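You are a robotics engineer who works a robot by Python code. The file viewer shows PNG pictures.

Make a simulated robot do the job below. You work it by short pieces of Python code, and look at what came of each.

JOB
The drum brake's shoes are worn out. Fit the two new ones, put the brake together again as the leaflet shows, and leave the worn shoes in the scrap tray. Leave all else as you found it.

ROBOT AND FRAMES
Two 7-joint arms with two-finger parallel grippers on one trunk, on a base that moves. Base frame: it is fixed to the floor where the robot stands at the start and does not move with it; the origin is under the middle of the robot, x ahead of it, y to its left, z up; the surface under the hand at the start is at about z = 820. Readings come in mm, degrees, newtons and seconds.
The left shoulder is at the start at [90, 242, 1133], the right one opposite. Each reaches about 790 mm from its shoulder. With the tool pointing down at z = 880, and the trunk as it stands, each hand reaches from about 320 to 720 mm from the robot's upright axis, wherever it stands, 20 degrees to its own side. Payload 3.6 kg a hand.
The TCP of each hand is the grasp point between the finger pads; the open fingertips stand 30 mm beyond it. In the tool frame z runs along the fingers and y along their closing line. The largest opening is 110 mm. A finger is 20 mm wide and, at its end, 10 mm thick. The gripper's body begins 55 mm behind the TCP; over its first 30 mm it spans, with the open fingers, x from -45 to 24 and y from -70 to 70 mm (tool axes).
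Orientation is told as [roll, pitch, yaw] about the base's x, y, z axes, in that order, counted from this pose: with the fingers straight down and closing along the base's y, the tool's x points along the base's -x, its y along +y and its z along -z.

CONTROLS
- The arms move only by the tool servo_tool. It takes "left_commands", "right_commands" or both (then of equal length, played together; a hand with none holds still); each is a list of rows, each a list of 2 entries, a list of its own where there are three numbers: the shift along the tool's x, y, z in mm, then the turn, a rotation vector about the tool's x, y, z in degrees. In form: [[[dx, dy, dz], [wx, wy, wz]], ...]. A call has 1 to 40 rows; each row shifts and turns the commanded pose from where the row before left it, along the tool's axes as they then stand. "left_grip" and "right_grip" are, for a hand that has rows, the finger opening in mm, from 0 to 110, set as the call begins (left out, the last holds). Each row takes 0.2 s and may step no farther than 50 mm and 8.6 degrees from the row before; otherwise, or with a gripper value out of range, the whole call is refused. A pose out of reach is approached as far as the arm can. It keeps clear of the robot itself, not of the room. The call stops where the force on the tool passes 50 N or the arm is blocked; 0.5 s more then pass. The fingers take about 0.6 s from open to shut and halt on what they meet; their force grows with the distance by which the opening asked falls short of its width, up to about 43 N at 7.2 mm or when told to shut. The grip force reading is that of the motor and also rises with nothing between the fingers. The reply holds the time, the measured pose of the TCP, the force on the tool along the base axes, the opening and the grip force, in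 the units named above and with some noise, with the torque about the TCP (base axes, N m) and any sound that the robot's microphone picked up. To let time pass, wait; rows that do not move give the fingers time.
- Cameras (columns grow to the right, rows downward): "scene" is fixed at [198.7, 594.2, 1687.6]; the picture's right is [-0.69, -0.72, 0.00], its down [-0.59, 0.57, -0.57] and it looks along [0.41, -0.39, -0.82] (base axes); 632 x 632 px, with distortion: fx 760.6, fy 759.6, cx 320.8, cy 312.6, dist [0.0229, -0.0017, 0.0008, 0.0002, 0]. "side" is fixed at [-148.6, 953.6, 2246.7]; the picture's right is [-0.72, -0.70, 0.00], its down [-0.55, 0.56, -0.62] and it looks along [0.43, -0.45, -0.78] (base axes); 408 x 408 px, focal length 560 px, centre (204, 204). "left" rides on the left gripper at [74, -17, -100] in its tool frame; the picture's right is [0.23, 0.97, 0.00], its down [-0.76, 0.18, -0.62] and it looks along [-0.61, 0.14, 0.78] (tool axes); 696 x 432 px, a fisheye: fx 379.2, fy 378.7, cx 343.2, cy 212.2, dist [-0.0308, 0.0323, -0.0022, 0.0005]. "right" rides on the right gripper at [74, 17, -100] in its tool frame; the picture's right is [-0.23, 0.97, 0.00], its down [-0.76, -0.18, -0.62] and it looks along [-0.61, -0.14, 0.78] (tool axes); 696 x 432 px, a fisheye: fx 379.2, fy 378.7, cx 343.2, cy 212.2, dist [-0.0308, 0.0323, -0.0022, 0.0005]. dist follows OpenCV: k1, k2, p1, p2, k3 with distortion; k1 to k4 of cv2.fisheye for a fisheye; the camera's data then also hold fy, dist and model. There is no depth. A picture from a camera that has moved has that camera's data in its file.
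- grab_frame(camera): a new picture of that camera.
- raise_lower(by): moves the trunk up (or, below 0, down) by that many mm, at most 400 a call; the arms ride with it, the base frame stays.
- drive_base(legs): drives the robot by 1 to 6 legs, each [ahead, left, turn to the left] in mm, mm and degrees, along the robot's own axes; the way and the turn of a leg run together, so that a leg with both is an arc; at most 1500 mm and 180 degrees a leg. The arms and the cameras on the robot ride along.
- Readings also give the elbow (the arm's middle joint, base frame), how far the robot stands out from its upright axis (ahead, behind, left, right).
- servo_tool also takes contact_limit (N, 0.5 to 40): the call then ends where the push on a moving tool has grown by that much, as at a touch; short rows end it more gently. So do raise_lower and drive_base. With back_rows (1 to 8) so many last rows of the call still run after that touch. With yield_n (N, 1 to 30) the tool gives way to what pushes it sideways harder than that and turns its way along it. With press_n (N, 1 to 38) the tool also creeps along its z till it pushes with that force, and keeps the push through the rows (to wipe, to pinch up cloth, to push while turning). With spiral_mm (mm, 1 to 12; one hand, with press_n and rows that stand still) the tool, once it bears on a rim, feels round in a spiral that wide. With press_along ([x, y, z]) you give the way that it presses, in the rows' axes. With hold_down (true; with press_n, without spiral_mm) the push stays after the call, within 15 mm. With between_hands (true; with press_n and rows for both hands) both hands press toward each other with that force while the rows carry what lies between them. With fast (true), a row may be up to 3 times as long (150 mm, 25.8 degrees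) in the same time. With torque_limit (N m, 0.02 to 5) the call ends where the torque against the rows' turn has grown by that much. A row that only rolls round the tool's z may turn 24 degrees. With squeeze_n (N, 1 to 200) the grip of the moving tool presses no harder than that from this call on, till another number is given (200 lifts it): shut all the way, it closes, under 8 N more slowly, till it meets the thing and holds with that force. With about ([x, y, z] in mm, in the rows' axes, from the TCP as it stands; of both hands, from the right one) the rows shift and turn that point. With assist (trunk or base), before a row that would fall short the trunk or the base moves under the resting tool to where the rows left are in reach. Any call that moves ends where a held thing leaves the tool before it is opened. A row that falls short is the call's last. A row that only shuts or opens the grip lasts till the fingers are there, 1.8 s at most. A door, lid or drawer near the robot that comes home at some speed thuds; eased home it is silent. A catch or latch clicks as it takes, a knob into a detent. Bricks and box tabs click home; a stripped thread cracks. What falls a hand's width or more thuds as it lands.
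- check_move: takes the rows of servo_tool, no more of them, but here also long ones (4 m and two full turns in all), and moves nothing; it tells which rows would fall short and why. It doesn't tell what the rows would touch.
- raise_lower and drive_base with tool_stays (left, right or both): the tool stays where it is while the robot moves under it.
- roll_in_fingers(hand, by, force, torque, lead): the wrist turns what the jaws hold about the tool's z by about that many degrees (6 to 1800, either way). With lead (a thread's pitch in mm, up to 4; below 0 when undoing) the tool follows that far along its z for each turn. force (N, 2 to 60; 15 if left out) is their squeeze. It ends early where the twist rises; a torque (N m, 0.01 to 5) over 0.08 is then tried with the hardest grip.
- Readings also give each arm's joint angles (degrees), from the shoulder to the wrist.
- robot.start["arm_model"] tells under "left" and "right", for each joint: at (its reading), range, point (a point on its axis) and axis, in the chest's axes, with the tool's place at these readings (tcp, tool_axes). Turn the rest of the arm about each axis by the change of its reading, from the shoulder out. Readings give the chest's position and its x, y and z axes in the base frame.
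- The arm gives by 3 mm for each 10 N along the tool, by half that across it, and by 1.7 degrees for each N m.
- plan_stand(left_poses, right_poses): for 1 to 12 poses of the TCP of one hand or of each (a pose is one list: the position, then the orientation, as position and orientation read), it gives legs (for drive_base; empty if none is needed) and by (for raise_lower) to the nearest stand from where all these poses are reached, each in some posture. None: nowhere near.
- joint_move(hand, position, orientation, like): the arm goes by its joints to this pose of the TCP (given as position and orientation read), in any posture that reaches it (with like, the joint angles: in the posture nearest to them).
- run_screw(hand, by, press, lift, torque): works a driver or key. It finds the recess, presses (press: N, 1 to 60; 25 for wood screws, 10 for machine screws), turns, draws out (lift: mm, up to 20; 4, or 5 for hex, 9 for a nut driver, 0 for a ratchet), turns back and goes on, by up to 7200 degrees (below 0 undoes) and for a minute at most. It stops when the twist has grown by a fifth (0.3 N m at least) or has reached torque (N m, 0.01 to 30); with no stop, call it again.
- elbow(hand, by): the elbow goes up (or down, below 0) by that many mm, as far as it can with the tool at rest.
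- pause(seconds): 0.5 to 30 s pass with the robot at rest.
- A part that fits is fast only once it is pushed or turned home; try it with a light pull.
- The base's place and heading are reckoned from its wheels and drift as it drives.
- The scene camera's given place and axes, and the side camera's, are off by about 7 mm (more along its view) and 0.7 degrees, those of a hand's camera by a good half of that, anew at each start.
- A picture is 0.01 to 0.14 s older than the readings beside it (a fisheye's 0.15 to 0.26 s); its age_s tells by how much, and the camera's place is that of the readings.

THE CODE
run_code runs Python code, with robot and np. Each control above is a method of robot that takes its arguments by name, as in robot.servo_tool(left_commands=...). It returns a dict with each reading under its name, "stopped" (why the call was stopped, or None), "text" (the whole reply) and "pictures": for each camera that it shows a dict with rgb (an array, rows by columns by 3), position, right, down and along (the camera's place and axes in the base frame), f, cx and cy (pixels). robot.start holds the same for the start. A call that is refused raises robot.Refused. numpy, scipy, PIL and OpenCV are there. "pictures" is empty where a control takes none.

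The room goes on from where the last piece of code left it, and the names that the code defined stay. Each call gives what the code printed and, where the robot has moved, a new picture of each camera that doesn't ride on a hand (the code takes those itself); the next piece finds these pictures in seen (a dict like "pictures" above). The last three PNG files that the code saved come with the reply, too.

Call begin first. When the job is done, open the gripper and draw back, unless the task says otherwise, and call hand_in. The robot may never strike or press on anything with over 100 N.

Request:
begin()

```text
The code runs in /workdir/runs/start0.
t: 0.0
left_position: [318.4, 390.1, 1119.7]
left_orientation: [0.0, -0.1, 0.0]
left_ft_force: [-1.2, 0.3, -0.4]
left_torque: [0.04, 0.02, 0.02]
left_finger_gap: 110.0
left_grasp_force: 0.1
left_joint angles: [32.1, 134.7, -9.2, 126.3, 161.6, -94.2, 48.0]
left_elbow: [37.9, 465.6, 1342.7]
right_position: [407.6, 58.6, 1128.5]
right_orientation: [0.0, 0.1, 0.0]
right_ft_force: [0.2, 0.1, 0.4]
right_torque: [0.02, 0.02, -0.02]
right_finger_gap: 109.9
right_grasp_force: 0.1
right_joint angles: [133.3, 2.6, -91.9, 87.5, -94.1, 111.0, -131.3]
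right_elbow: [353.9, -227.0, 1301.7]
trunk travel left (down, up): [-250.0, 513.0]
robot x, y, heading: [0.2, 0.6, -0.0]
stands out: [467.0, 272.0, 543.0, 301.0]
chest position: [70.9, 0.4, 1136.5]
chest axes: [[0.9805, 0.0, -0.1964], [0.0, 1.0, -0.0002], [0.1964, 0.0002, 0.9805]]
at 0 s; pictures: scene, side
```

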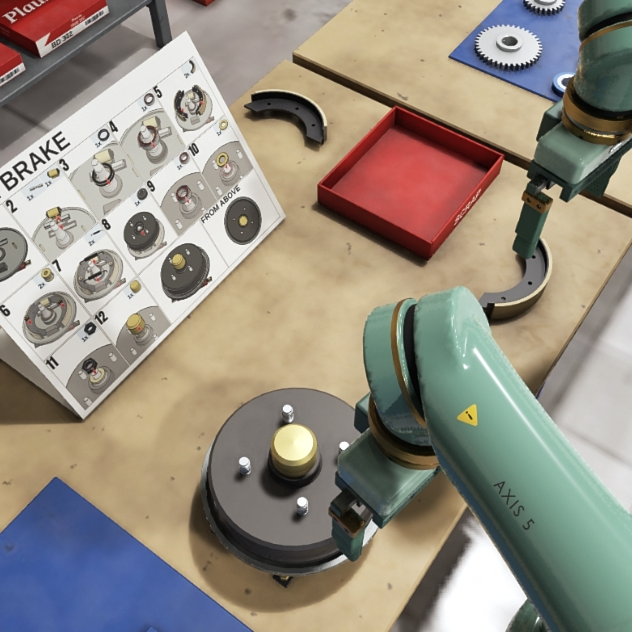

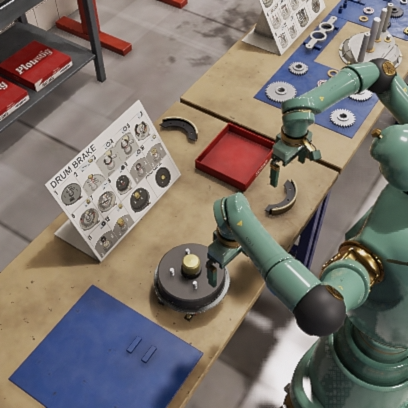

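```python
from PIL import Image
import cv2, json
print(robot.start.keys())
print(robot.start['arm_model'])
for c in ['left','right']:
    r=robot.grab_frame(camera=c)
    p=r['pictures'][c]
    print({k:v for k,v in p.items() if k!='rgb'})
    Image.fromarray(p['rgb']).save(f'{c}.png')
p=robot.start['pictures']['scene']
Image.fromarray(p['rgb']).crop((0,20,300,430)).resize((1200,1640),Image.LANCZOS).save('leaf.png')
```

```text
dict_keys(['stopped', 'text', 't', 'left_position', 'left_orientation', 'left_ft_force', 'left_torque', 'left_finger_gap', 'left_grasp_force', 'left_joint angles', 'left_elbow', 'right_position', 'right_orientation', 'right_ft_force', 'right_torque', 'right_finger_gap', 'right_grasp_force', 'right_joint angles', 'right_elbow', 'trunk travel left (down, up)', 'robot x, y, heading', 'stands out', 'chest position', 'chest axes', 'pictures', 'arm_model'])
{'left': {'at': [32.06, 134.7, -9.22, 126.31, 161.6, -94.21, 47.99], 'range': [[-66.0, 170.0], [-23.0, 147.0], [-147.0, 147.0], [2.0, 144.0], [-164.0, 164.0], [-164.0, 164.0], [-172.0, 172.0]], 'point': [[19.4, 173.5, 0.2], [19.4, 241.5, 0.2], [-15.6, 308.0, 56.0], [-71.0, 466.5, 198.7], [22.7, 454.7, 219.3], [207.5, 390.1, 217.7], [218.5, 390.1, 163.8]], 'axis': [[0.0, -1.0, -0.0002], [0.8472, -0.0001, 0.5312], [0.3737, -0.7106, -0.5961], [0.2369, 0.6945, -0.6794], [-0.9439, 0.3301, 0.0082], [-0.7296, -0.5803, 0.3618], [-0.1986, -0.0011, 0.9801]], 'slides': [False, False, False, False, False, False, False], 'tcp': [245.3, 390.3, 31.5], 'tool_axes': [[-0.9801, -0.0002, -0.1986], [-0.0004, 1.0, 0.0011], [0.1986, 0.0011, -0.9801]]}, 'right': {'at': [133.29, 2.59, -91.88, 87.52, -94.06, 111.0, -131.3], 'range': [[-66.0, 170.0], [-23.0, 147.0], [-147.0, 147.0], [2.0, 144.0], [-164.0, 164.0], [-164.0, 164.0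], [-172.0, 172.0]], 'point': [[19.4, -173.9, 0.1], [19.4, -241.9, 0.1], [87.5, -246.2, 64.3], [247.8, -227.0, 214.2], [276.9, -137.8, 237.5], [293.9, 57.2, 244.8], [304.7, 57.2, 190.9]], 'axis': [[0.0, -1.0, -0.0002], [0.6861, 0.0002, -0.7275], [0.7268, -0.0454, 0.6853], [-0.6846, 0.0326, 0.7282], [0.0868, 0.9955, 0.037], [-0.5397, 0.5724, -0.6173], [0.1957, 0.0008, -0.9807]], 'slides': [False, False, False, False, False, False, False], 'tcp': [331.1, 57.3, 58.5], 'tool_axes': [[-0.9807, 0.0007, -0.1957], [0.0006, 1.0, 0.0009], [0.1957, 0.0008, -0.9807]]}}
{'position': array([ 245.3,  374.3, 1220. ]), 'right': array([-2.281e-01,  9.736e-01,  8.000e-04]), 'down': array([0.7601, 0.1776, 0.6251]), 'along': array([ 0.6086,  0.1432, -0.7805]), 'f': 379.2, 'cx': 343.2, 'cy': 212.2, 'fy': 378.7, 'dist': array([-0.0308,  0.0323, -0.0022,  0.0005]), 'model': 'fisheye', 'age_s': 0.177}
{'position': array([ 332.9,   74.7, 1228.6]), 'right': array([2.282e-01, 9.736e-01, 1.000e-04]), 'down': array([ 0.7625, -0.1788,  0.6218]), 'along': array([ 0.6054, -0.1418, -0.7832]), 'f': 379.2, 'cx': 343.2, 'cy': 212.2, 'fy': 378.7, 'dist': array([-0.0308,  0.0323, -0.0022,  0.0005]), 'model': 'fisheye', 'age_s': 0.241}
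at 0 s; pictures: left.png, right.png, leaf.png
```

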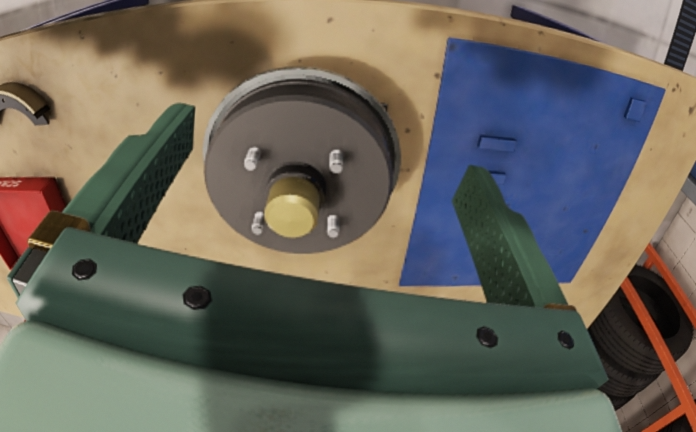

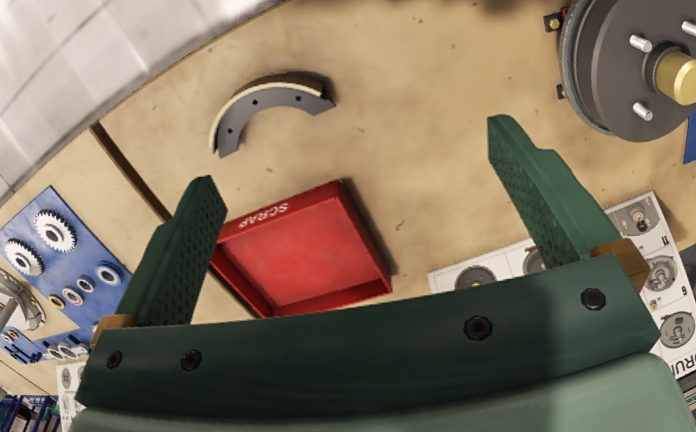

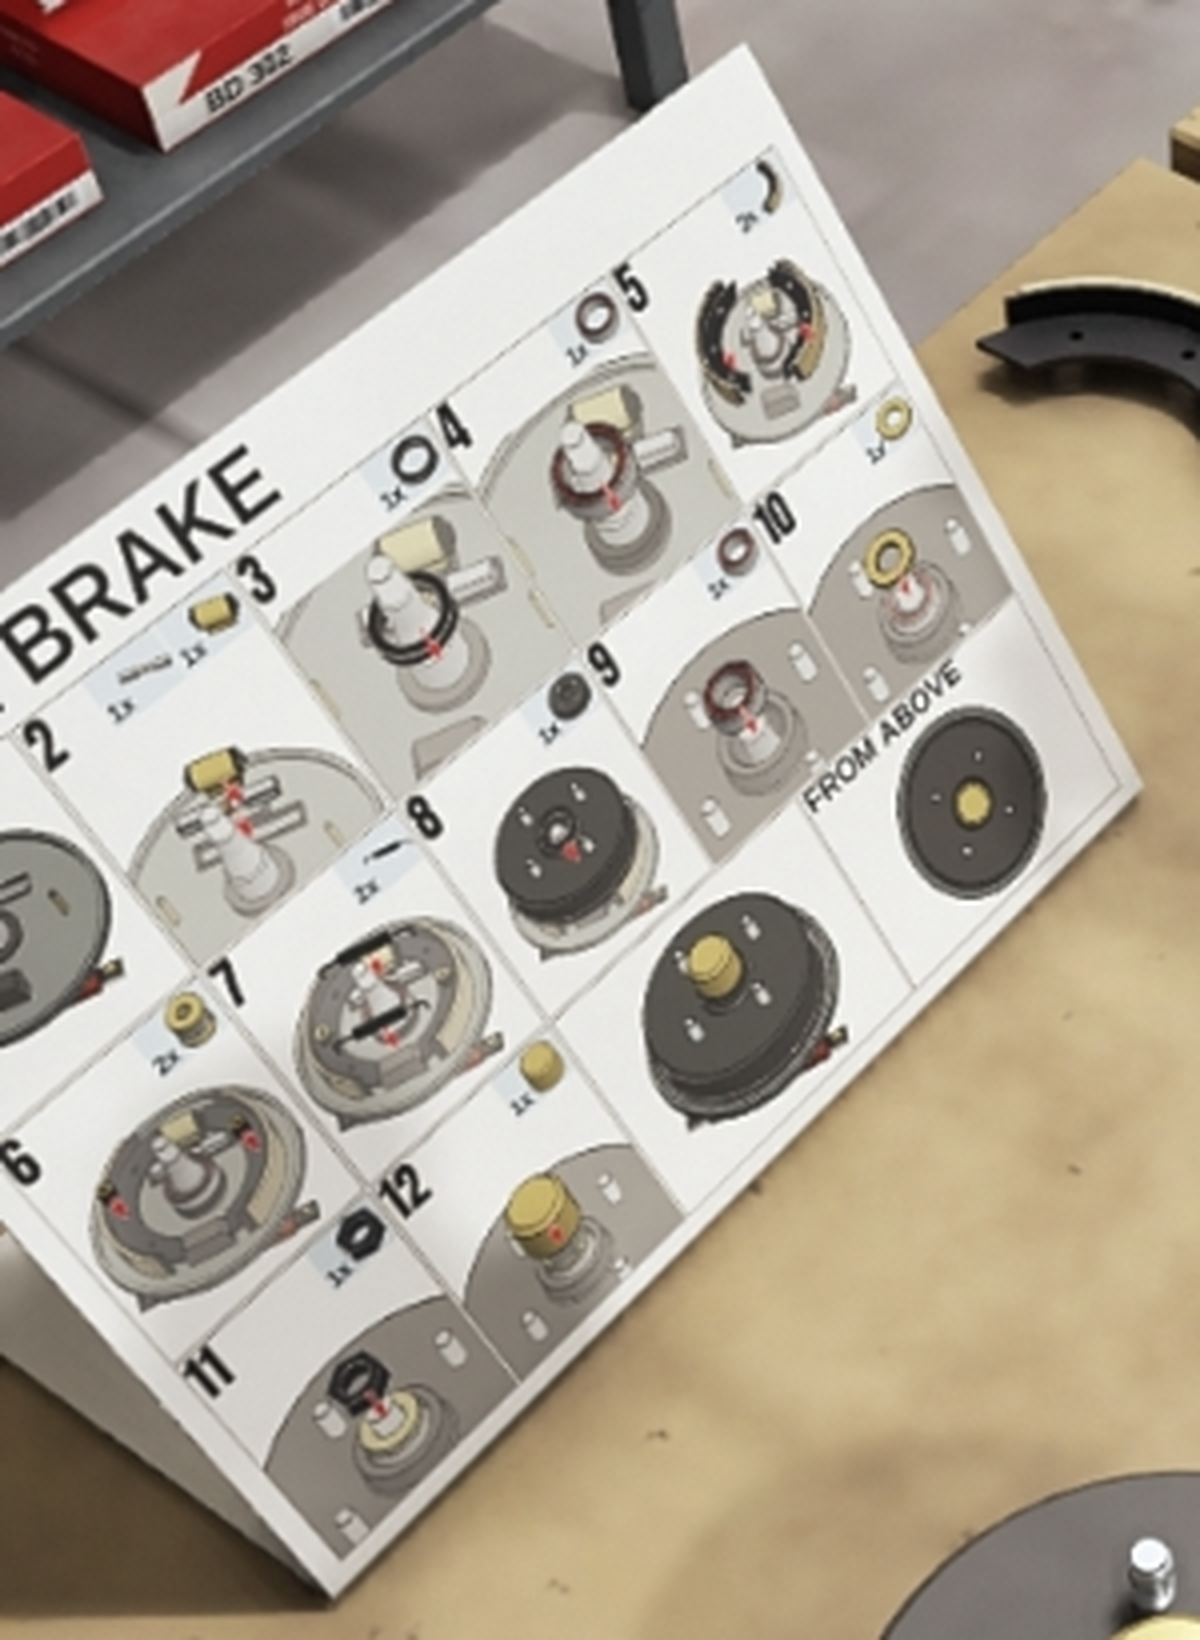

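```python
import numpy as np, time
from scipy.spatial.transform import Rotation as Rot
from PIL import Image, ImageDraw
np.set_printoptions(precision=1,suppress=True,linewidth=160)
R0=np.diag([-1.,1,-1])
def o2R(o): return Rot.from_euler('xyz',o,degrees=True).as_matrix()@R0
def R2o(R): return Rot.from_matrix(R@R0.T).as_euler('xyz',degrees=True)
S={'last':robot.start}
def upd(r):
    if 'left_position' in r: S['last']=r
    return r
def ray(p,u,v):
    fx=p['f']; fy=p.get('fy',fx)
    K=np.array([[fx,0,p['cx']],[0,fy,p['cy']],[0,0,1.]])
    pt=np.array([[[u,v]]],float)
    if p.get('model')=='fisheye':
        x=(u-p['cx'])/fx; y=(v-p['cy'])/fy
        td=np.hypot(x,y); k=p['dist']; t=td
        for _ in range(20):
            f=t*(1+k[0]*t**2+k[1]*t**4+k[2]*t**6+k[3]*t**8)-td
            df=1+3*k[0]*t**2+5*k[1]*t**4+7*k[2]*t**6+9*k[3]*t**8
            t-=f/df
        s=np.sin(t)/td if td>1e-9 else 1
        d=np.array([x*s,y*s,np.cos(t)])
    else:
        if p.get('dist') is not None:
            x,y=cv2.undistortPoints(pt,K,np.array(p['dist'],float))[0,0]
        else: x=(u-p['cx'])/fx; y=(v-p['cy'])/fy
        d=np.array([x,y,1.])
    w=d[0]*np.array(p['right'])+d[1]*np.array(p['down'])+d[2]*np.array(p['along'])
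    return np.array(p['position'],float),w/np.linalg.norm(w)
def onz(p,u,v,z):
    o,d=ray(p,u,v); return o+d*(z-o[2])/d[2]
def proj(p,P):
    P=np.atleast_2d(np.array(P,float))-np.array(p['position'])
    c=np.stack([P@np.array(p['right']),P@np.array(p['down']),P@np.array(p['along'])],1)
    fx=p['f']; fy=p.get('fy',fx)
    if p.get('model')=='fisheye':
        r=np.hypot(c[:,0],c[:,1]); t=np.arctan2(r,c[:,2]); k=p['dist']
        td=t*(1+k[0]*t**2+k[1]*t**4+k[2]*t**6+k[3]*t**8)
        s=td/np.maximum(r,1e-9)
        return np.stack([c[:,0]*s*fx+p['cx'],c[:,1]*s*fy+p['cy']],1)
    x=c[:,0]/c[:,2]; y=c[:,1]/c[:,2]
    if p.get('dist') is not None:
        k1,k2,p1,p2,k3=p['dist']; r2=x*x+y*y; g=1+k1*r2+k2*r2**2+k3*r2**3
        x,y=x*g+2*p1*x*y+p2*(r2+2*x*x), y*g+p1*(r2+2*y*y)+2*p2*x*y
    return np.stack([x*fx+p['cx'],y*fy+p['cy']],1)
def tri(obs):
    A=np.zeros((3,3)); b=np.zeros(3); L=[]
    for p,u,v in obs:
        o,d=ray(p,u,v); M=np.eye(3)-np.outer(d,d); A+=M; b+=M@o; L.append((o,M))
    X=np.linalg.solve(A,b)
    return X,[round(float(np.linalg.norm(M@(X-o))),1) for o,M in L]
sc=robot.start['pictures']['scene']; sd=robot.start['pictures']['side']
print({k:v for k,v in sc.items() if k!='rgb'})
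for n,(u,v) in dict(leafBL=(83,418),leafBR=(285,217),tray1=(318,203),tray2=(427,260),tray3=(500,172),shoeA=(290,110),shoeB=(530,290),mat=(57,478),edge1=(390,632),edge2=(632,235)).items():
    print(n,onz(sc,u,v,820))
print('cap',tri([(sc,294,443),(sd,191,261)]))
print('leaf top',tri([(sc,186,31),(sd,140,100)]))
print('leaf BR',tri([(sc,285,217),(sd,181,175)]))
print('leaf BL',tri([(sc,83,418),(sd,100,262)]))
```

```text
{'position': array([ 198.7,  594.2, 1687.6]), 'right': array([-0.7, -0.7,  0. ]), 'down': array([-0.6,  0.6, -0.6]), 'along': array([ 0.4, -0.4, -0.8]), 'f': 760.6, 'cx': 320.8, 'cy': 312.6, 'fy': 759.6, 'dist': array([ 0., -0.,  0.,  0.,  0.]), 'model': 'radial', 'age_s': 0.108}
leafBL [722.3 507.6 820. ]
leafBR [796.3  95.9 820. ]
tray1 [782.4  39.9 820. ]
tray2 [591.4   3.  820. ]
tray3 [ 630.3 -214.2  820. ]
shoeA [969.4 -73.2 820. ]
shoeB [454.6 -61.2 820. ]
mat [676.3 575.  820. ]
edge1 [279.8 413.7 820. ]
edge2 [ 412.4 -251.8  820. ]
cap (array([487.7, 356. , 882.1]), [2.6, 2.6])
leaf top (array([ 874.7,  169.1, 1136. ]), [3.5, 3.5])
leaf BR (array([711.3, 169.5, 935.9]), [6.7, 6.7])
leaf BL (array([747.7, 502.6, 765.7]), [6.3, 6.3])
at 0 s; pictures: none, as the robot has not moved
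```

```python
def pose(h):
    r=S['last']; return np.array(r[h+'_position'],float),o2R(r[h+'_orientation'])
def rows_between(p0,Ra,p1,Rb,step=40,ang=7.5,nmin=1):
    rv=Rot.from_matrix(Ra.T@Rb).as_rotvec()
    n=max(nmin,int(np.ceil(np.linalg.norm(p1-p0)/step)),int(np.ceil(np.degrees(np.linalg.norm(rv))/ang)))
    rows=[]; Rc=Ra.copy(); dR=Rot.from_rotvec(rv/n).as_matrix()
    for i in range(n):
        rows.append([(Rc.T@((p1-p0)/n)).tolist(),np.degrees(rv/n).tolist()]); Rc=Rc@dR
    return rows
Z=[[0,0,0],[0,0,0]]
def st(h,r=None):
    r=r or S['last']
    print(h,'pos',np.array(r[h+'_position']),'ori',np.array(r[h+'_orientation']),'F',np.array(r[h+'_ft_force']),'T',r[h+'_torque'],'gap',r[h+'_finger_gap'],'gf',r[h+'_grasp_force'],'stop:',r.get('stopped'),{k:r[k] for k in r if 'sound' in k or 'heard' in k})
def servo(h,rows,grip=None,**kw):
    a={h+'_commands':rows}
    if grip is not None: a[h+'_grip']=grip
    return upd(robot.servo_tool(**a,**kw))
def goto(h,p=None,o=None,grip=None,step=40,ang=7.5,quiet=False,tail=0,**kw):
    p0,Ra=pose(h)
    p1=p0 if p is None else np.array(p,float)
    Rb=Ra if o is None else (np.array(o) if np.shape(o)==(3,3) else o2R(o))
    rows=rows_between(p0,Ra,p1,Rb,step,ang)+[Z]*tail
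    while rows:
        r=servo(h,rows[:40],grip,**kw); rows=rows[40:]
        if r['stopped']: break
    if not quiet or r['stopped']: st(h,r)
    return r
def chk(h,p,o):
    p0,Ra=pose(h); Rb=np.array(o) if np.shape(o)==(3,3) else o2R(o)
    r=robot.check_move(**{h+'_commands':rows_between(p0,Ra,np.array(p,float),Rb,50,8.5)[:40]}); print(r['text'])
PIC={}
def snap(c,name=None,scale=2,crop=None,save=True):
    r=upd(robot.grab_frame(camera=c)); p=r['pictures'][c]
    if name:
        PIC[name]=p
        if save: show(p,name,scale,crop)
    return p
def show(p,name,scale=2,crop=None,rot=False):
    im=Image.fromarray(p['rgb'])
    if crop: im=im.crop(crop)
    im=im.resize((int(im.width*scale),int(im.height*scale)),Image.LANCZOS)
    if rot: im=im.rotate(180)
    im.save(name+'.png')
chk('left',[600,330,1080],[0,-42,10])
```

```text
every row is in reach
at 0 s; pictures: scene, side
```

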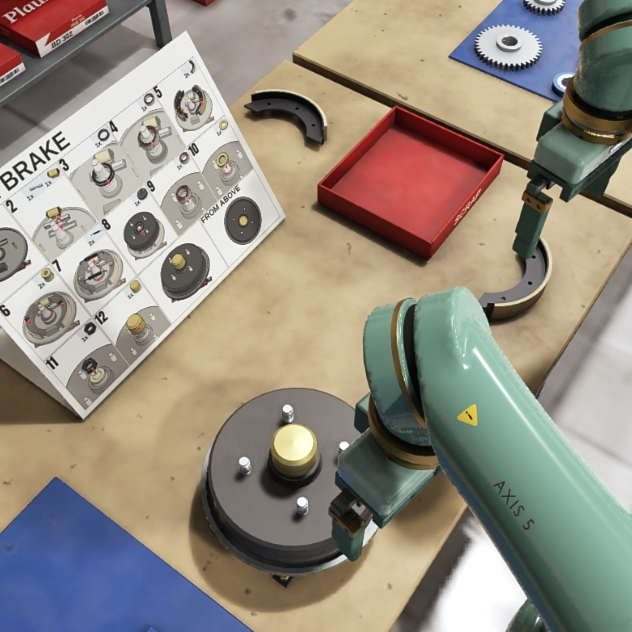

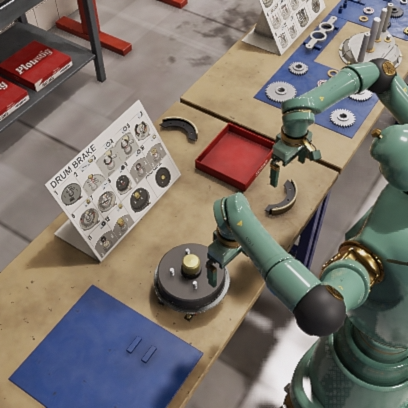

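```python
r=goto('left',[620,300,1090],[0,-42,5])
print(r['text'])
p=snap('left','l1',save=False); show(p,'l1',2,rot=True)
```

```text
left pos [ 620.5  301.8 1088.7] ori [  0.  -41.7   5.2] F [-0.3  0.8  0.2] T [-0.02, 0.06, -0.02] gap 110.0 gf 0.1 stop: None {}
t: 2.1
left_position: [620.5, 301.8, 1088.7]
left_orientation: [0.0, -41.7, 5.2]
left_ft_force: [-0.3, 0.8, 0.2]
left_torque: [-0.02, 0.06, -0.02]
left_finger_gap: 110.0
left_grasp_force: 0.1
left_joint angles: [-27.2, 137.5, 36.0, 103.2, 97.8, -52.9, 78.4]
left_elbow: [258.4, 442.8, 1307.7]
right_position: [407.3, 58.5, 1128.5]
right_orientation: [0.0, 0.1, 0.0]
right_ft_force: [0.1, 0.4, 0.1]
right_torque: [-0.04, -0.01, -0.01]
right_finger_gap: 109.9
right_grasp_force: 0.0
right_joint angles: [133.3, 2.6, -91.9, 87.5, -94.1, 111.0, -131.3]
right_elbow: [353.9, -227.0, 1301.7]
left joints allow a turn about the tool's z of: [250.0, -90.0]
trunk travel left (down, up): [-250.0, 513.0]
robot x, y, heading: [0.2, 0.6, -0.0]
stands out: [654.0, 272.0, 519.0, 301.0]
chest position: [70.7, 0.2, 1136.7]
chest axes: [[0.9806, 0.0001, -0.196], [-0.0001, 1.0, 0.0], [0.196, 0.0, 0.9806]]
at 2 s; pictures: scene, side, l1.png
```

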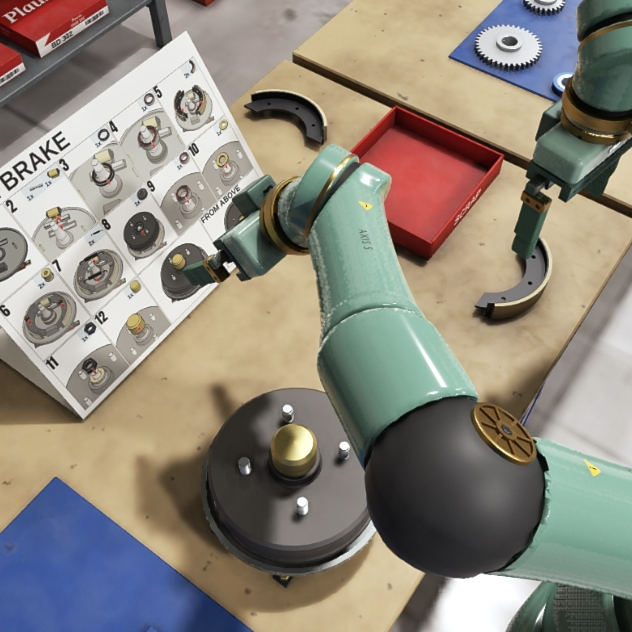

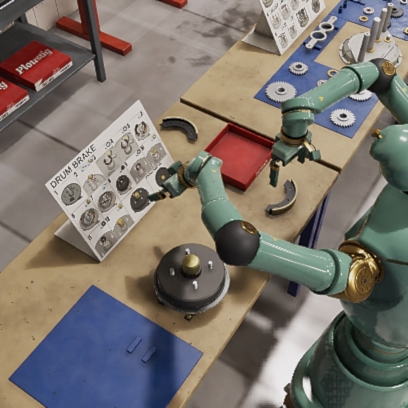

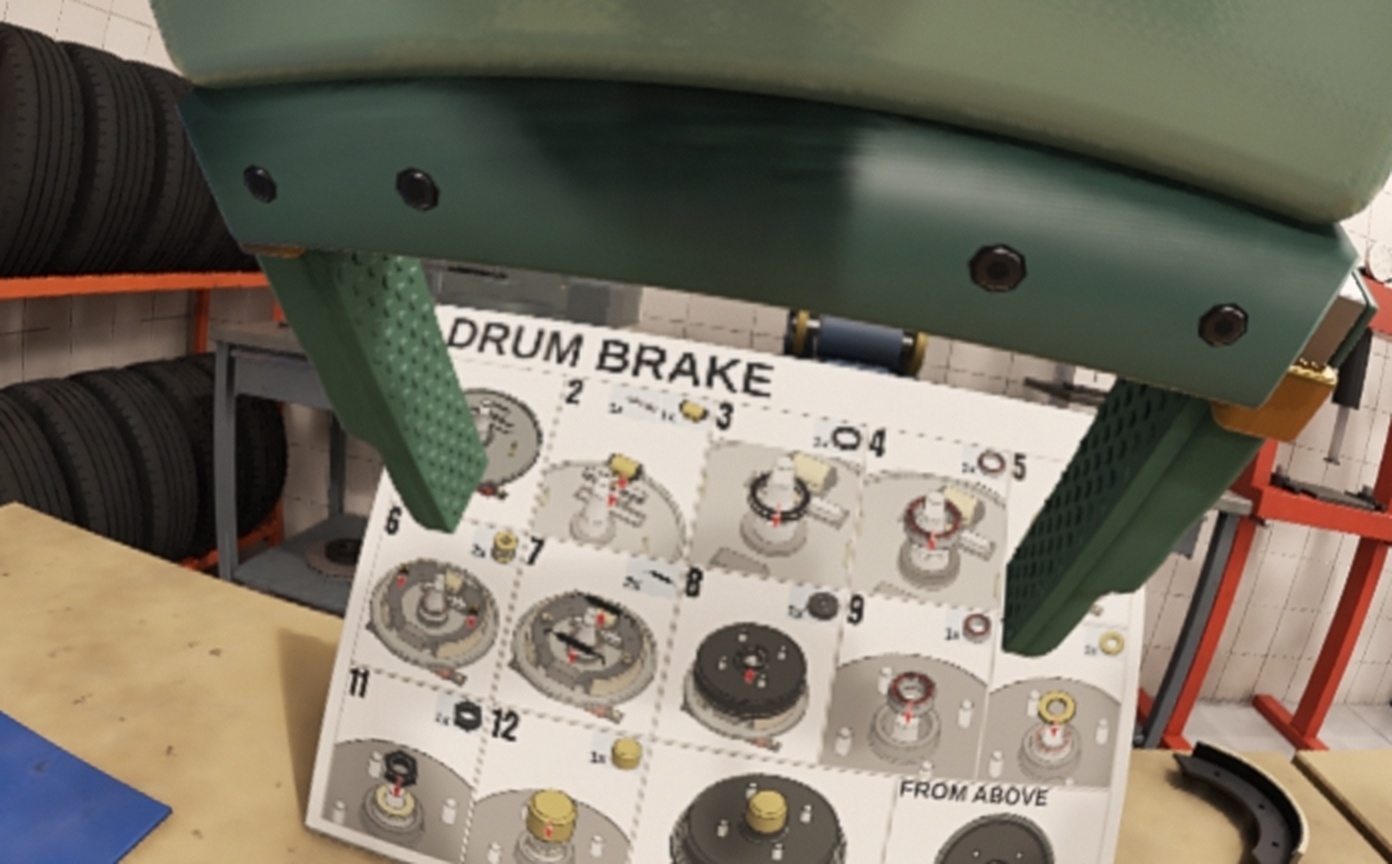

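```python
p=PIC['l1']
def unrot(x,y,s=2): return 696-x/s-0.5,432-y/s-0.5
for n,(a,b) in dict(BL=((306,826),(83,418)),n3=((724,415),(64,165)),n4=((878,443),(112,126)),n6=((393,520),(4,310)),n7=((535,552),(57,266)),n8=((693,582),(106,225)),n11=((358,684),(50,363)),n9=((855,610),(150,186))).items():
    print(n,tri([(p,*unrot(*a)),(sc,*b)]))
```

```text
BL (array([721.4, 507.6, 828.5]), [3.6, 3.6])
n3 (array([ 873.1,  358.9, 1057.2]), [4.1, 4.1])
n4 (array([ 889.7,  279.7, 1056.2]), [3.8, 3.8])
n6 (array([805.9, 509. , 980.4]), [3.8, 3.8])
n7 (array([819.4, 430.3, 979.9]), [4.2, 4.2])
n8 (array([831. , 351.6, 981.2]), [4.2, 4.2])
n11 (array([766.5, 501.4, 901.1]), [3.5, 3.5])
n9 (array([846.1, 273.2, 980.6]), [3.4, 3.4])
at 2 s; pictures: none, as the robot has not moved
```

```python
CAM={'left':np.array([74,-17,-100.]),'right':np.array([74,17,-100.])}
def viewpose(h,target,o,dist):
    R=o2R(o); d=R@np.array([-0.39,0.09 if h=='left' else -0.09,0.916])
    return np.array(target)-dist*d-R@CAM[h]
tp=viewpose('left',[800,425,945],[0,-40,3],200); print(tp)
goto('left',tp,[0,-40,3])
p=snap('left','l2',save=False); show(p,'l2',3,crop=(130,0,560,260),rot=True)
goto('left',tp+[-30,0,30])
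tp=viewpose('left',[885,190,1020],[0,-40,3],215); print(tp); chk('left',tp,[0,-40,3])
```

```text
[ 743.6  421.  1006.2]
left pos [ 743.9  418.7 1007.6] ori [ -0.1 -40.3   3. ] F [0.2 0.1 0.1] T [-0.03, 0.0, -0.01] gap 110.0 gf 0.1 stop: None {}
left pos [ 713.9  421.8 1036. ] ori [ -0.1 -40.3   3. ] F [-0.5  0.   0.8] T [0.02, -0.03, 0.0] gap 110.0 gf 0.1 stop: None {}
[ 815.4  184.  1087.9]
left hand would fall short: row 3, 4, 5, 6 (row 3: joint 1, 2 at its end (1 is at the shoulder); short by 5.0 mm and 0.0 degrees; the last pose is in reach with the trunk moved by -50.0 mm; with assist the robot looks for a place from which the rows are in reach)
at 5 s; pictures: scene, side, l2.png
```

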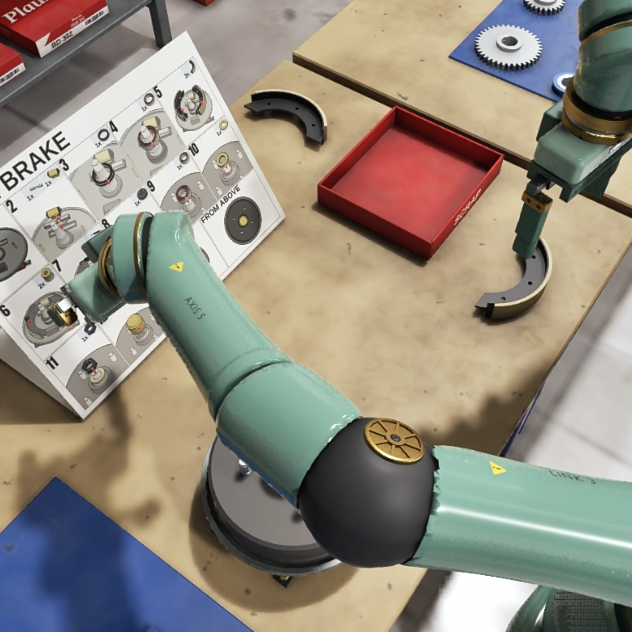

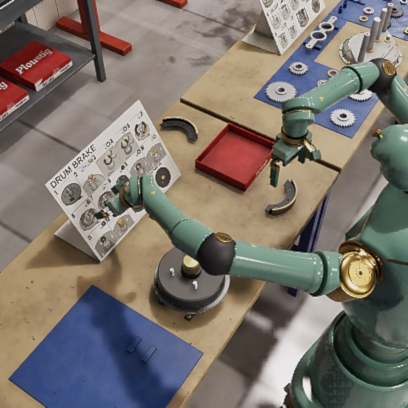

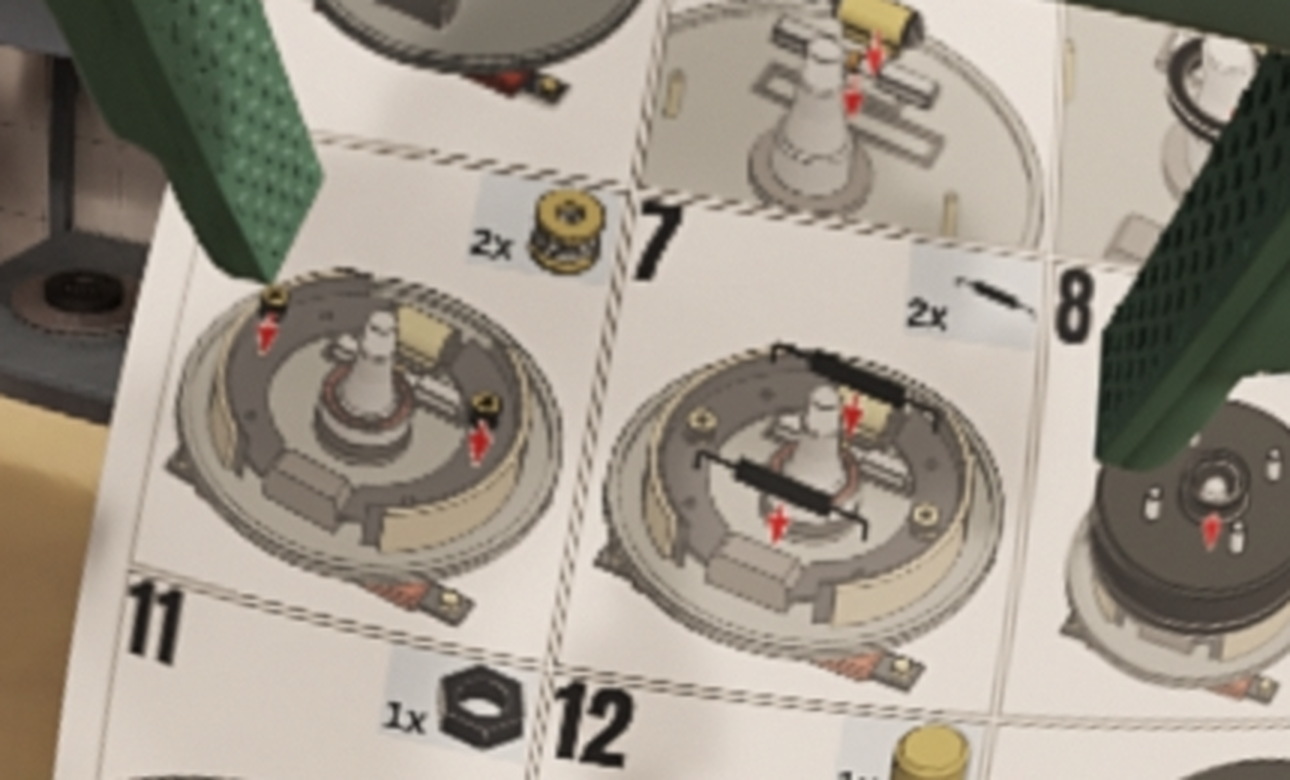

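```python
tp=viewpose('left',[893,165,1020],[0,-40,-15],235); print(tp); chk('left',tp,[0,-40,-15])
goto('left',[720,300,1090],[0,-40,-15])
goto('left',tp,[0,-40,-15])
p=snap('left','l3',save=False); show(p,'l3',3,crop=(130,0,560,260),rot=True)
tp=viewpose('left',[800,270,900],[0,-35,0],260); print(tp)
goto('left',[700,270,1080],[0,-35,0])
goto('left',tp,[0,-35,0])
p=snap('left','l4',save=False); show(p,'l4',3,crop=(130,0,560,260),rot=True)
```

```text
[ 807.3  183.7 1096.9]
left hand would fall short: row 4, 5, 6 (row 4: joint 1, 2 at its end (1 is at the shoulder); short by 34.0 mm and 2.0 degrees; the last pose is in reach with the trunk moved by -50.0 mm; with assist the robot looks for a place from which the rows are in reach)
left pos [ 719.1  299.  1090.2] ori [  0.5 -39.9 -15.1] F [1.  0.2 0. ] T [0.01, 0.0, 0.0] gap 110.0 gf 0.1 stop: None {}
left pos [ 747.6  259.3 1093.3] ori [ -0.1 -39.9 -15.5] F [-0.4  0.1  0. ] T [0.01, -0.02, 0.01] gap 110.0 gf 0.2 stop: None {}
[698.3 263.6 997.5]
left pos [ 700.6  270.2 1080.3] ori [ -0.3 -35.2   0.7] F [-0.1  0.1  0.3] T [-0.03, 0.01, 0.0] gap 110.0 gf 0.1 stop: None {}
left pos [697.5 261.2 996.5] ori [  0.1 -35.1  -0.1] F [ 1.1 -0.5  0.4] T [0.03, 0.02, -0.03] gap 110.0 gf 0.0 stop: None {}
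at 10 s; pictures: scene, side, l3.png, l4.png
```

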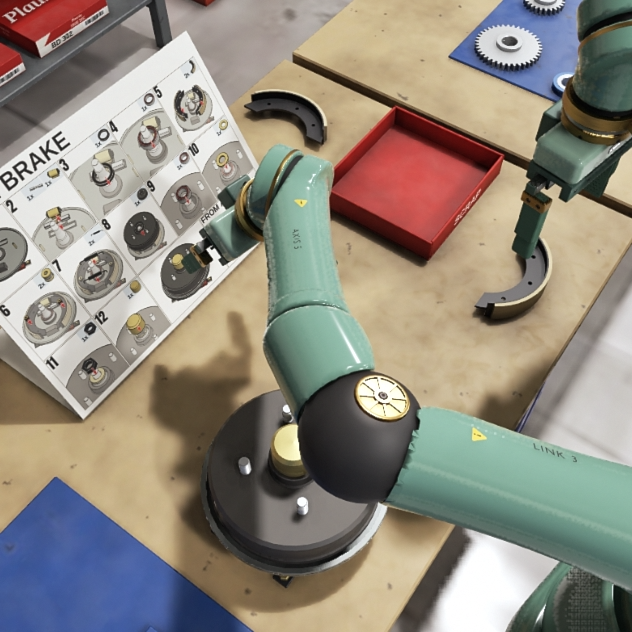

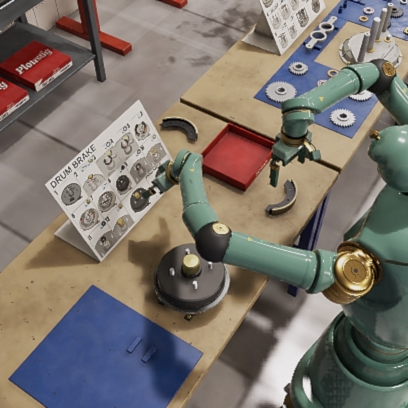

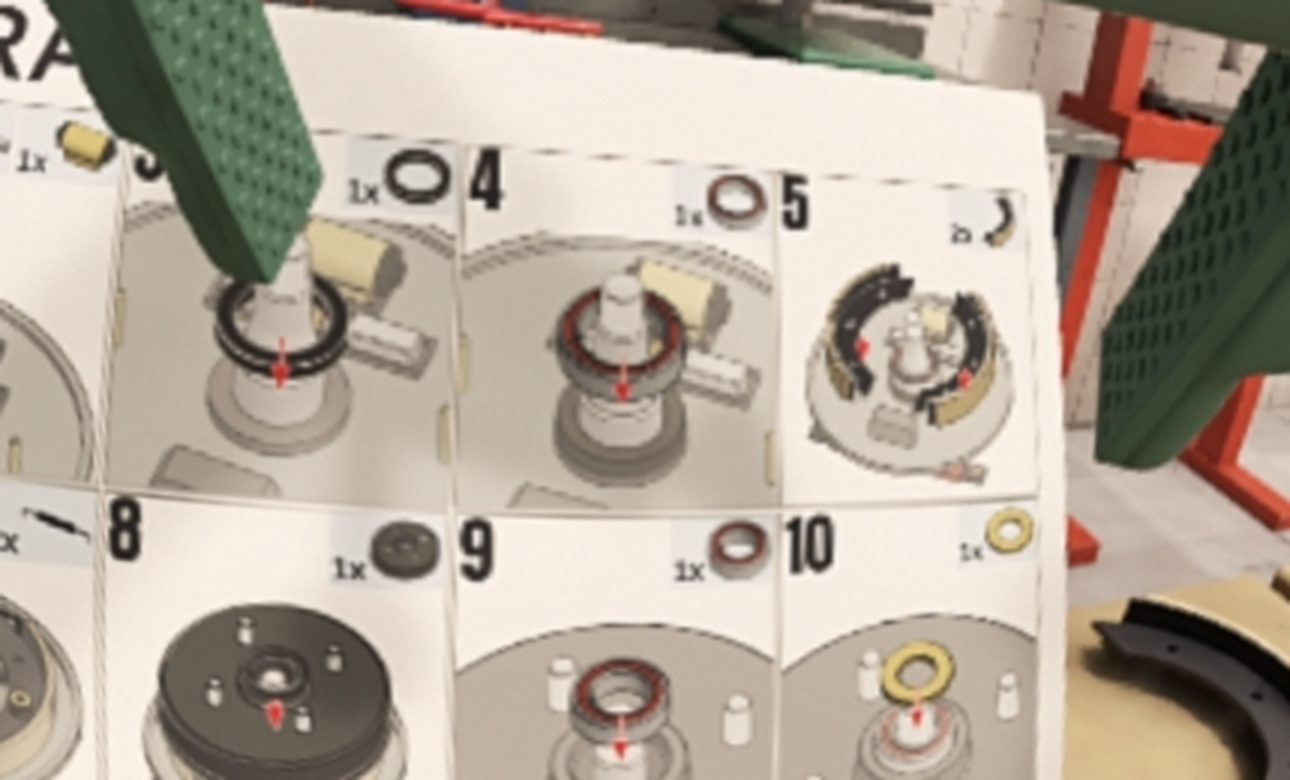

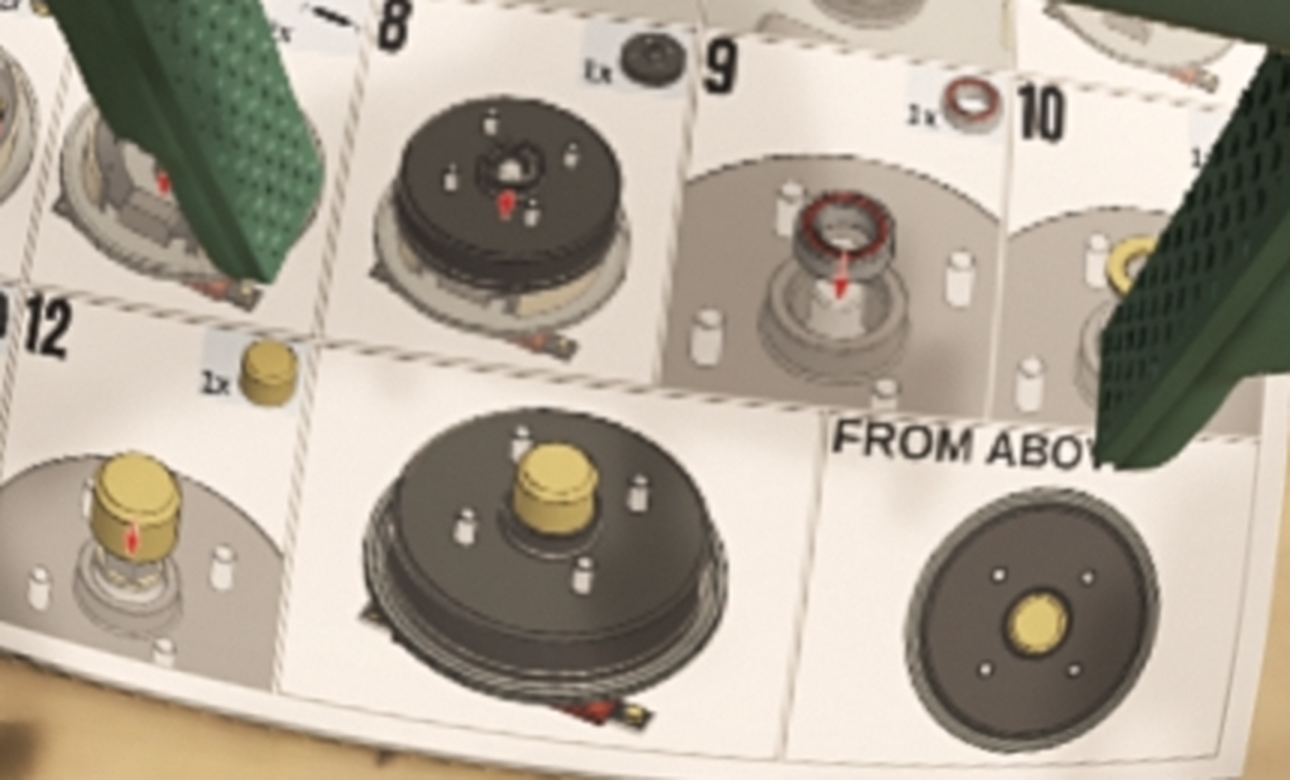

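```python
goto('left',[560,330,1080],[0,-10,0],quiet=True)
def still_snap(h,name=None,wait=0.5,**k):
    upd(robot.pause(seconds=wait))
    r0=S['last']
    r=upd(robot.grab_frame(camera=h)); p=dict(r['pictures'][h])
    p['tcp']=(np.array(r[h+'_position'])+np.array(r0[h+'_position']))/2
    p['R']=Rot.from_matrix([o2R(r[h+'_orientation']),o2R(r0[h+'_orientation'])]).mean().as_matrix(); p['hand']=h
    if name: PIC[name]=p
    return p
B=np.array([455,385,900.])
CAL=[]
for i,(o,d) in enumerate([([0,0,0],260),([0,20,0],260),([0,20,-35],260),([0,0,-70],260),([15,10,-20],300),([-15,10,20],280),([0,5,45],260),([0,20,30],230)]):
    tp=viewpose('left',B,o,d)
    r=goto('left',tp,o)
    CAL.append(still_snap('left',f'c{i}'))
show(PIC['c0'],'a');show(PIC['c3'],'b');show(PIC['c7'],'c')
```

```text
left pos [ 426.2  379.8 1037.2] ori [-0.3  0.   0.1] F [ 0.4 -0.2 -0.3] T [-0.02, 0.01, 0.01] gap 110.0 gf 0.0 stop: None {}
Traceback (most recent call last):
  File "code8", line 16, in <module>
    CAL.append(still_snap('left',f'c{i}'))
               ~~~~~~~~~~^^^^^^^^^^^^^^^^
  File "code8", line 7, in still_snap
    p['tcp']=(np.array(r[h+'_position'])+np.array(r0[h+'_position']))/2
                       ~^^^^^^^^^^^^^^^
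KeyError: 'left_position'
at 13 s; pictures: scene, side
```

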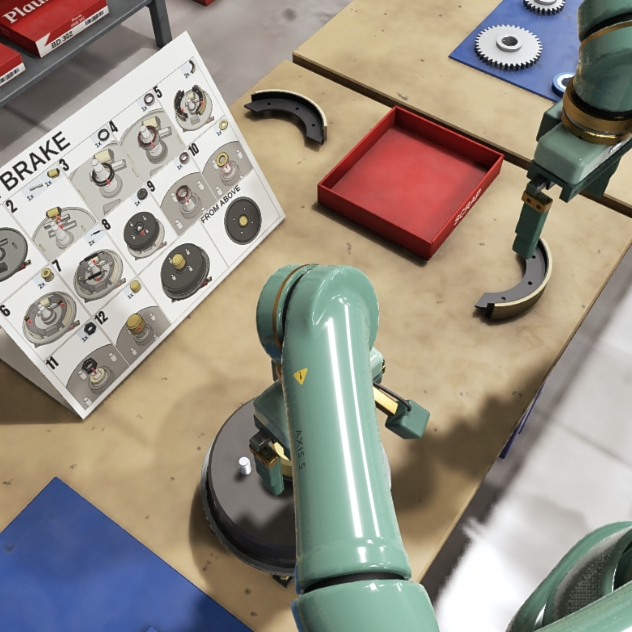

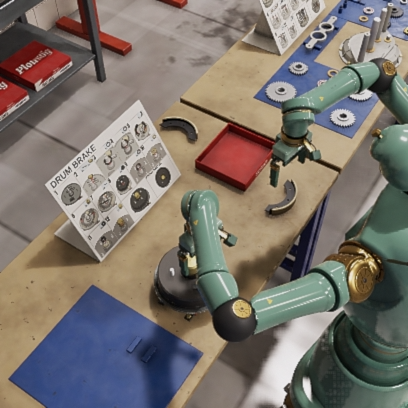

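```python
np.set_printoptions(precision=2)
for i in range(5):
    r=upd(robot.pause(seconds=0.5)); st('left')
for i in range(4):
    g=robot.grab_frame(camera='left'); p=g['pictures']['left']; print(p['position'],p['right'].tolist(),p['along'].tolist())
print(g.keys(), g['text'])
```

```text
left pos [ 426.1  380.  1037.5] ori [-0.2  0.1  0. ] F [-0.3 -0.1 -0.7] T [0.0, 0.01, 0.0] gap 110.0 gf 0.2 stop: None {}
left pos [ 426.1  379.9 1037.5] ori [-0.2  0.1  0. ] F [-0.2 -0.4  0. ] T [-0.02, -0.02, -0.02] gap 110.0 gf 0.1 stop: None {}
left pos [ 426.1  380.  1037.5] ori [-0.2  0.1  0. ] F [ 0.  -0.5 -1. ] T [-0.04, 0.02, 0.03] gap 110.0 gf 0.1 stop: None {}
left pos [ 426.1  380.  1037.5] ori [-0.2  0.1  0. ] F [-0.4 -0.2  0. ] T [-0.02, 0.02, 0.03] gap 110.0 gf 0.0 stop: None {}
left pos [ 426.1  379.9 1037.5] ori [-0.2  0.1  0. ] F [-0.1  0.  -0.3] T [-0.03, 0.02, 0.03] gap 110.0 gf 0.1 stop: None {}
[ 352.2  363.6 1138.8] [-0.2296, 0.9732, -0.0014] [0.6052, 0.1416, -0.7833]
[ 352.2  363.6 1138.8] [-0.2296, 0.9732, -0.0014] [0.6052, 0.1416, -0.7833]
[ 352.2  363.6 1138.8] [-0.2296, 0.9732, -0.0014] [0.6052, 0.1416, -0.7833]
[ 352.2  363.6 1138.8] [-0.2296, 0.9732, -0.0014] [0.6052, 0.1416, -0.7833]
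dict_keys(['stopped', 'text', 'taken', 'pictures']) taken
at 16 s; pictures: scene, side
```

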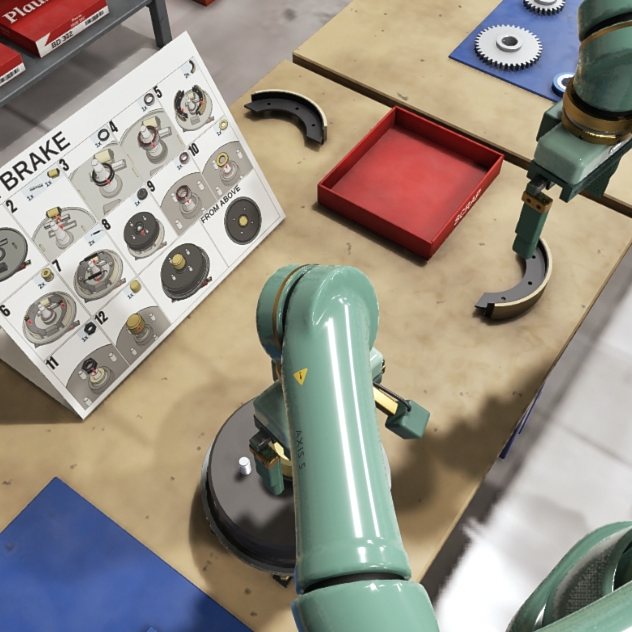

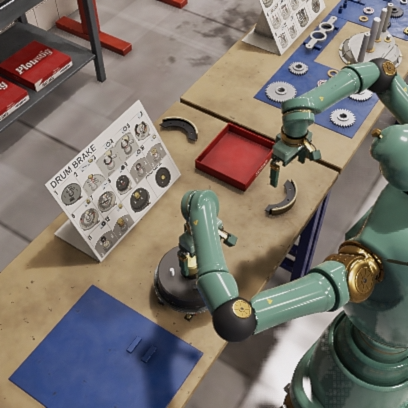

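```python
def still_snap(h,name=None,wait=0.5):
    r0=upd(robot.pause(seconds=wait))
    p=dict(robot.grab_frame(camera=h)['pictures'][h])
    p['tcp']=np.array(r0[h+'_position']); p['R']=o2R(r0[h+'_orientation']); p['hand']=h
    if name: PIC[name]=p
    return p
CAL=[]
for i,(o,d) in enumerate([([0,0,0],260),([0,20,0],260),([0,20,-35],260),([0,0,-70],260),([15,10,-20],300),([-15,10,20],280),([0,5,45],260),([0,20,30],230)]):
    tp=viewpose('left',B,o,d)
    r=goto('left',tp,o); print('   want',tp,o, r['left_joint angles'])
    CAL.append(still_snap('left',f'c{i}'))
show(PIC['c0'],'a');show(PIC['c3'],'b');show(PIC['c7'],'c')
```

```text
left pos [ 427.3  379.1 1038.3] ori [-0.2  0.1  0. ] F [-0.2 -0.4 -0.2] T [0.0, 0.0, 0.0] gap 110.0 gf 0.0 stop: None {}
   want [ 427.6   378.6  1038.16] [0, 0, 0] [-28.5, 108.5, 49.3, 113.8, 142.7, -111.7, 73.6]
left pos [ 475.7  378.7 1040.3] ori [ 0.1 19.2  0.1] F [-0.5 -0.8 -0.7] T [-0.03, -0.01, -0.03] gap 110.0 gf 0.1 stop: None {}
   want [ 476.51  378.6  1039.2 ] [0, 20, 0] [-39.0, 128.7, 45.7, 87.0, 164.4, -122.0, 66.5]
left pos [ 468.9  368.6 1036.2] ori [  0.3  19.9 -34.8] F [-0.4  0.2 -0.2] T [-0.06, 0.01, -0.01] gap 110.0 gf 0.1 stop: None {}
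   want [ 468.95  367.42 1039.2 ] [0, 20, -35] [-41.7, 128.2, 53.6, 95.6, 157.0, -128.4, 46.3]
left pos [ 440.1  405.6 1038. ] ori [  0.1  -0.3 -70.6] F [-0.9  0.9 -0.3] T [-0.02, -0.01, -0.01] gap 110.0 gf 0.1 stop: None {}
   want [ 439.61  408.56 1038.16] [0, 0, -70] [-43.4, 104.7, 67.4, 108.8, 143.4, -121.0, 3.6]
left pos [ 422.   338.8 1069.8] ori [ 15.2  10.  -19.9] F [-0.7  0.3 -0.4] T [0.02, 0.0, -0.01] gap 110.0 gf 0.0 stop: None {}
   want [ 423.56  338.02 1071.2 ] [15, 10, -20] [-31.1, 124.2, 53.8, 116.2, 150.9, -125.6, 73.4]
left pos [ 438.5  414.6 1057.8] ori [-15.4  10.2  20.4] F [-0.7  0.2  0.8] T [-0.01, -0.02, -0.01] gap 110.0 gf 0.0 stop: None {}
   want [ 436.29  412.86 1057.05] [-15, 10, 20] [-30.6, 105.1, 51.1, 97.2, 159.2, -115.9, 80.9]
left pos [ 447.2  369.2 1041.1] ori [ 0.1  4.8 45.1] F [-0.8  0.2  0.6] T [-0.01, -0.01, 0.01] gap 110.0 gf 0.0 stop: None {}
   want [ 448.74  369.69 1040.02] [0, 5, 45] [-29.5, 114.6, 46.5, 106.8, 147.4, -107.4, 112.9]
left pos [ 477.2  392.4 1007.5] ori [ 0.  20.  29.6] F [0.7 1.4 0. ] T [-0.03, 0.02, 0.01] gap 110.0 gf 0.1 stop: None {}
   want [ 476.86  393.35 1009.37] [0, 20, 30] [-43.4, 122.8, 47.3, 85.1, 162.5, -114.8, 86.1]
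at 32 s; pictures: scene, side, a.png, b.png, c.png
```

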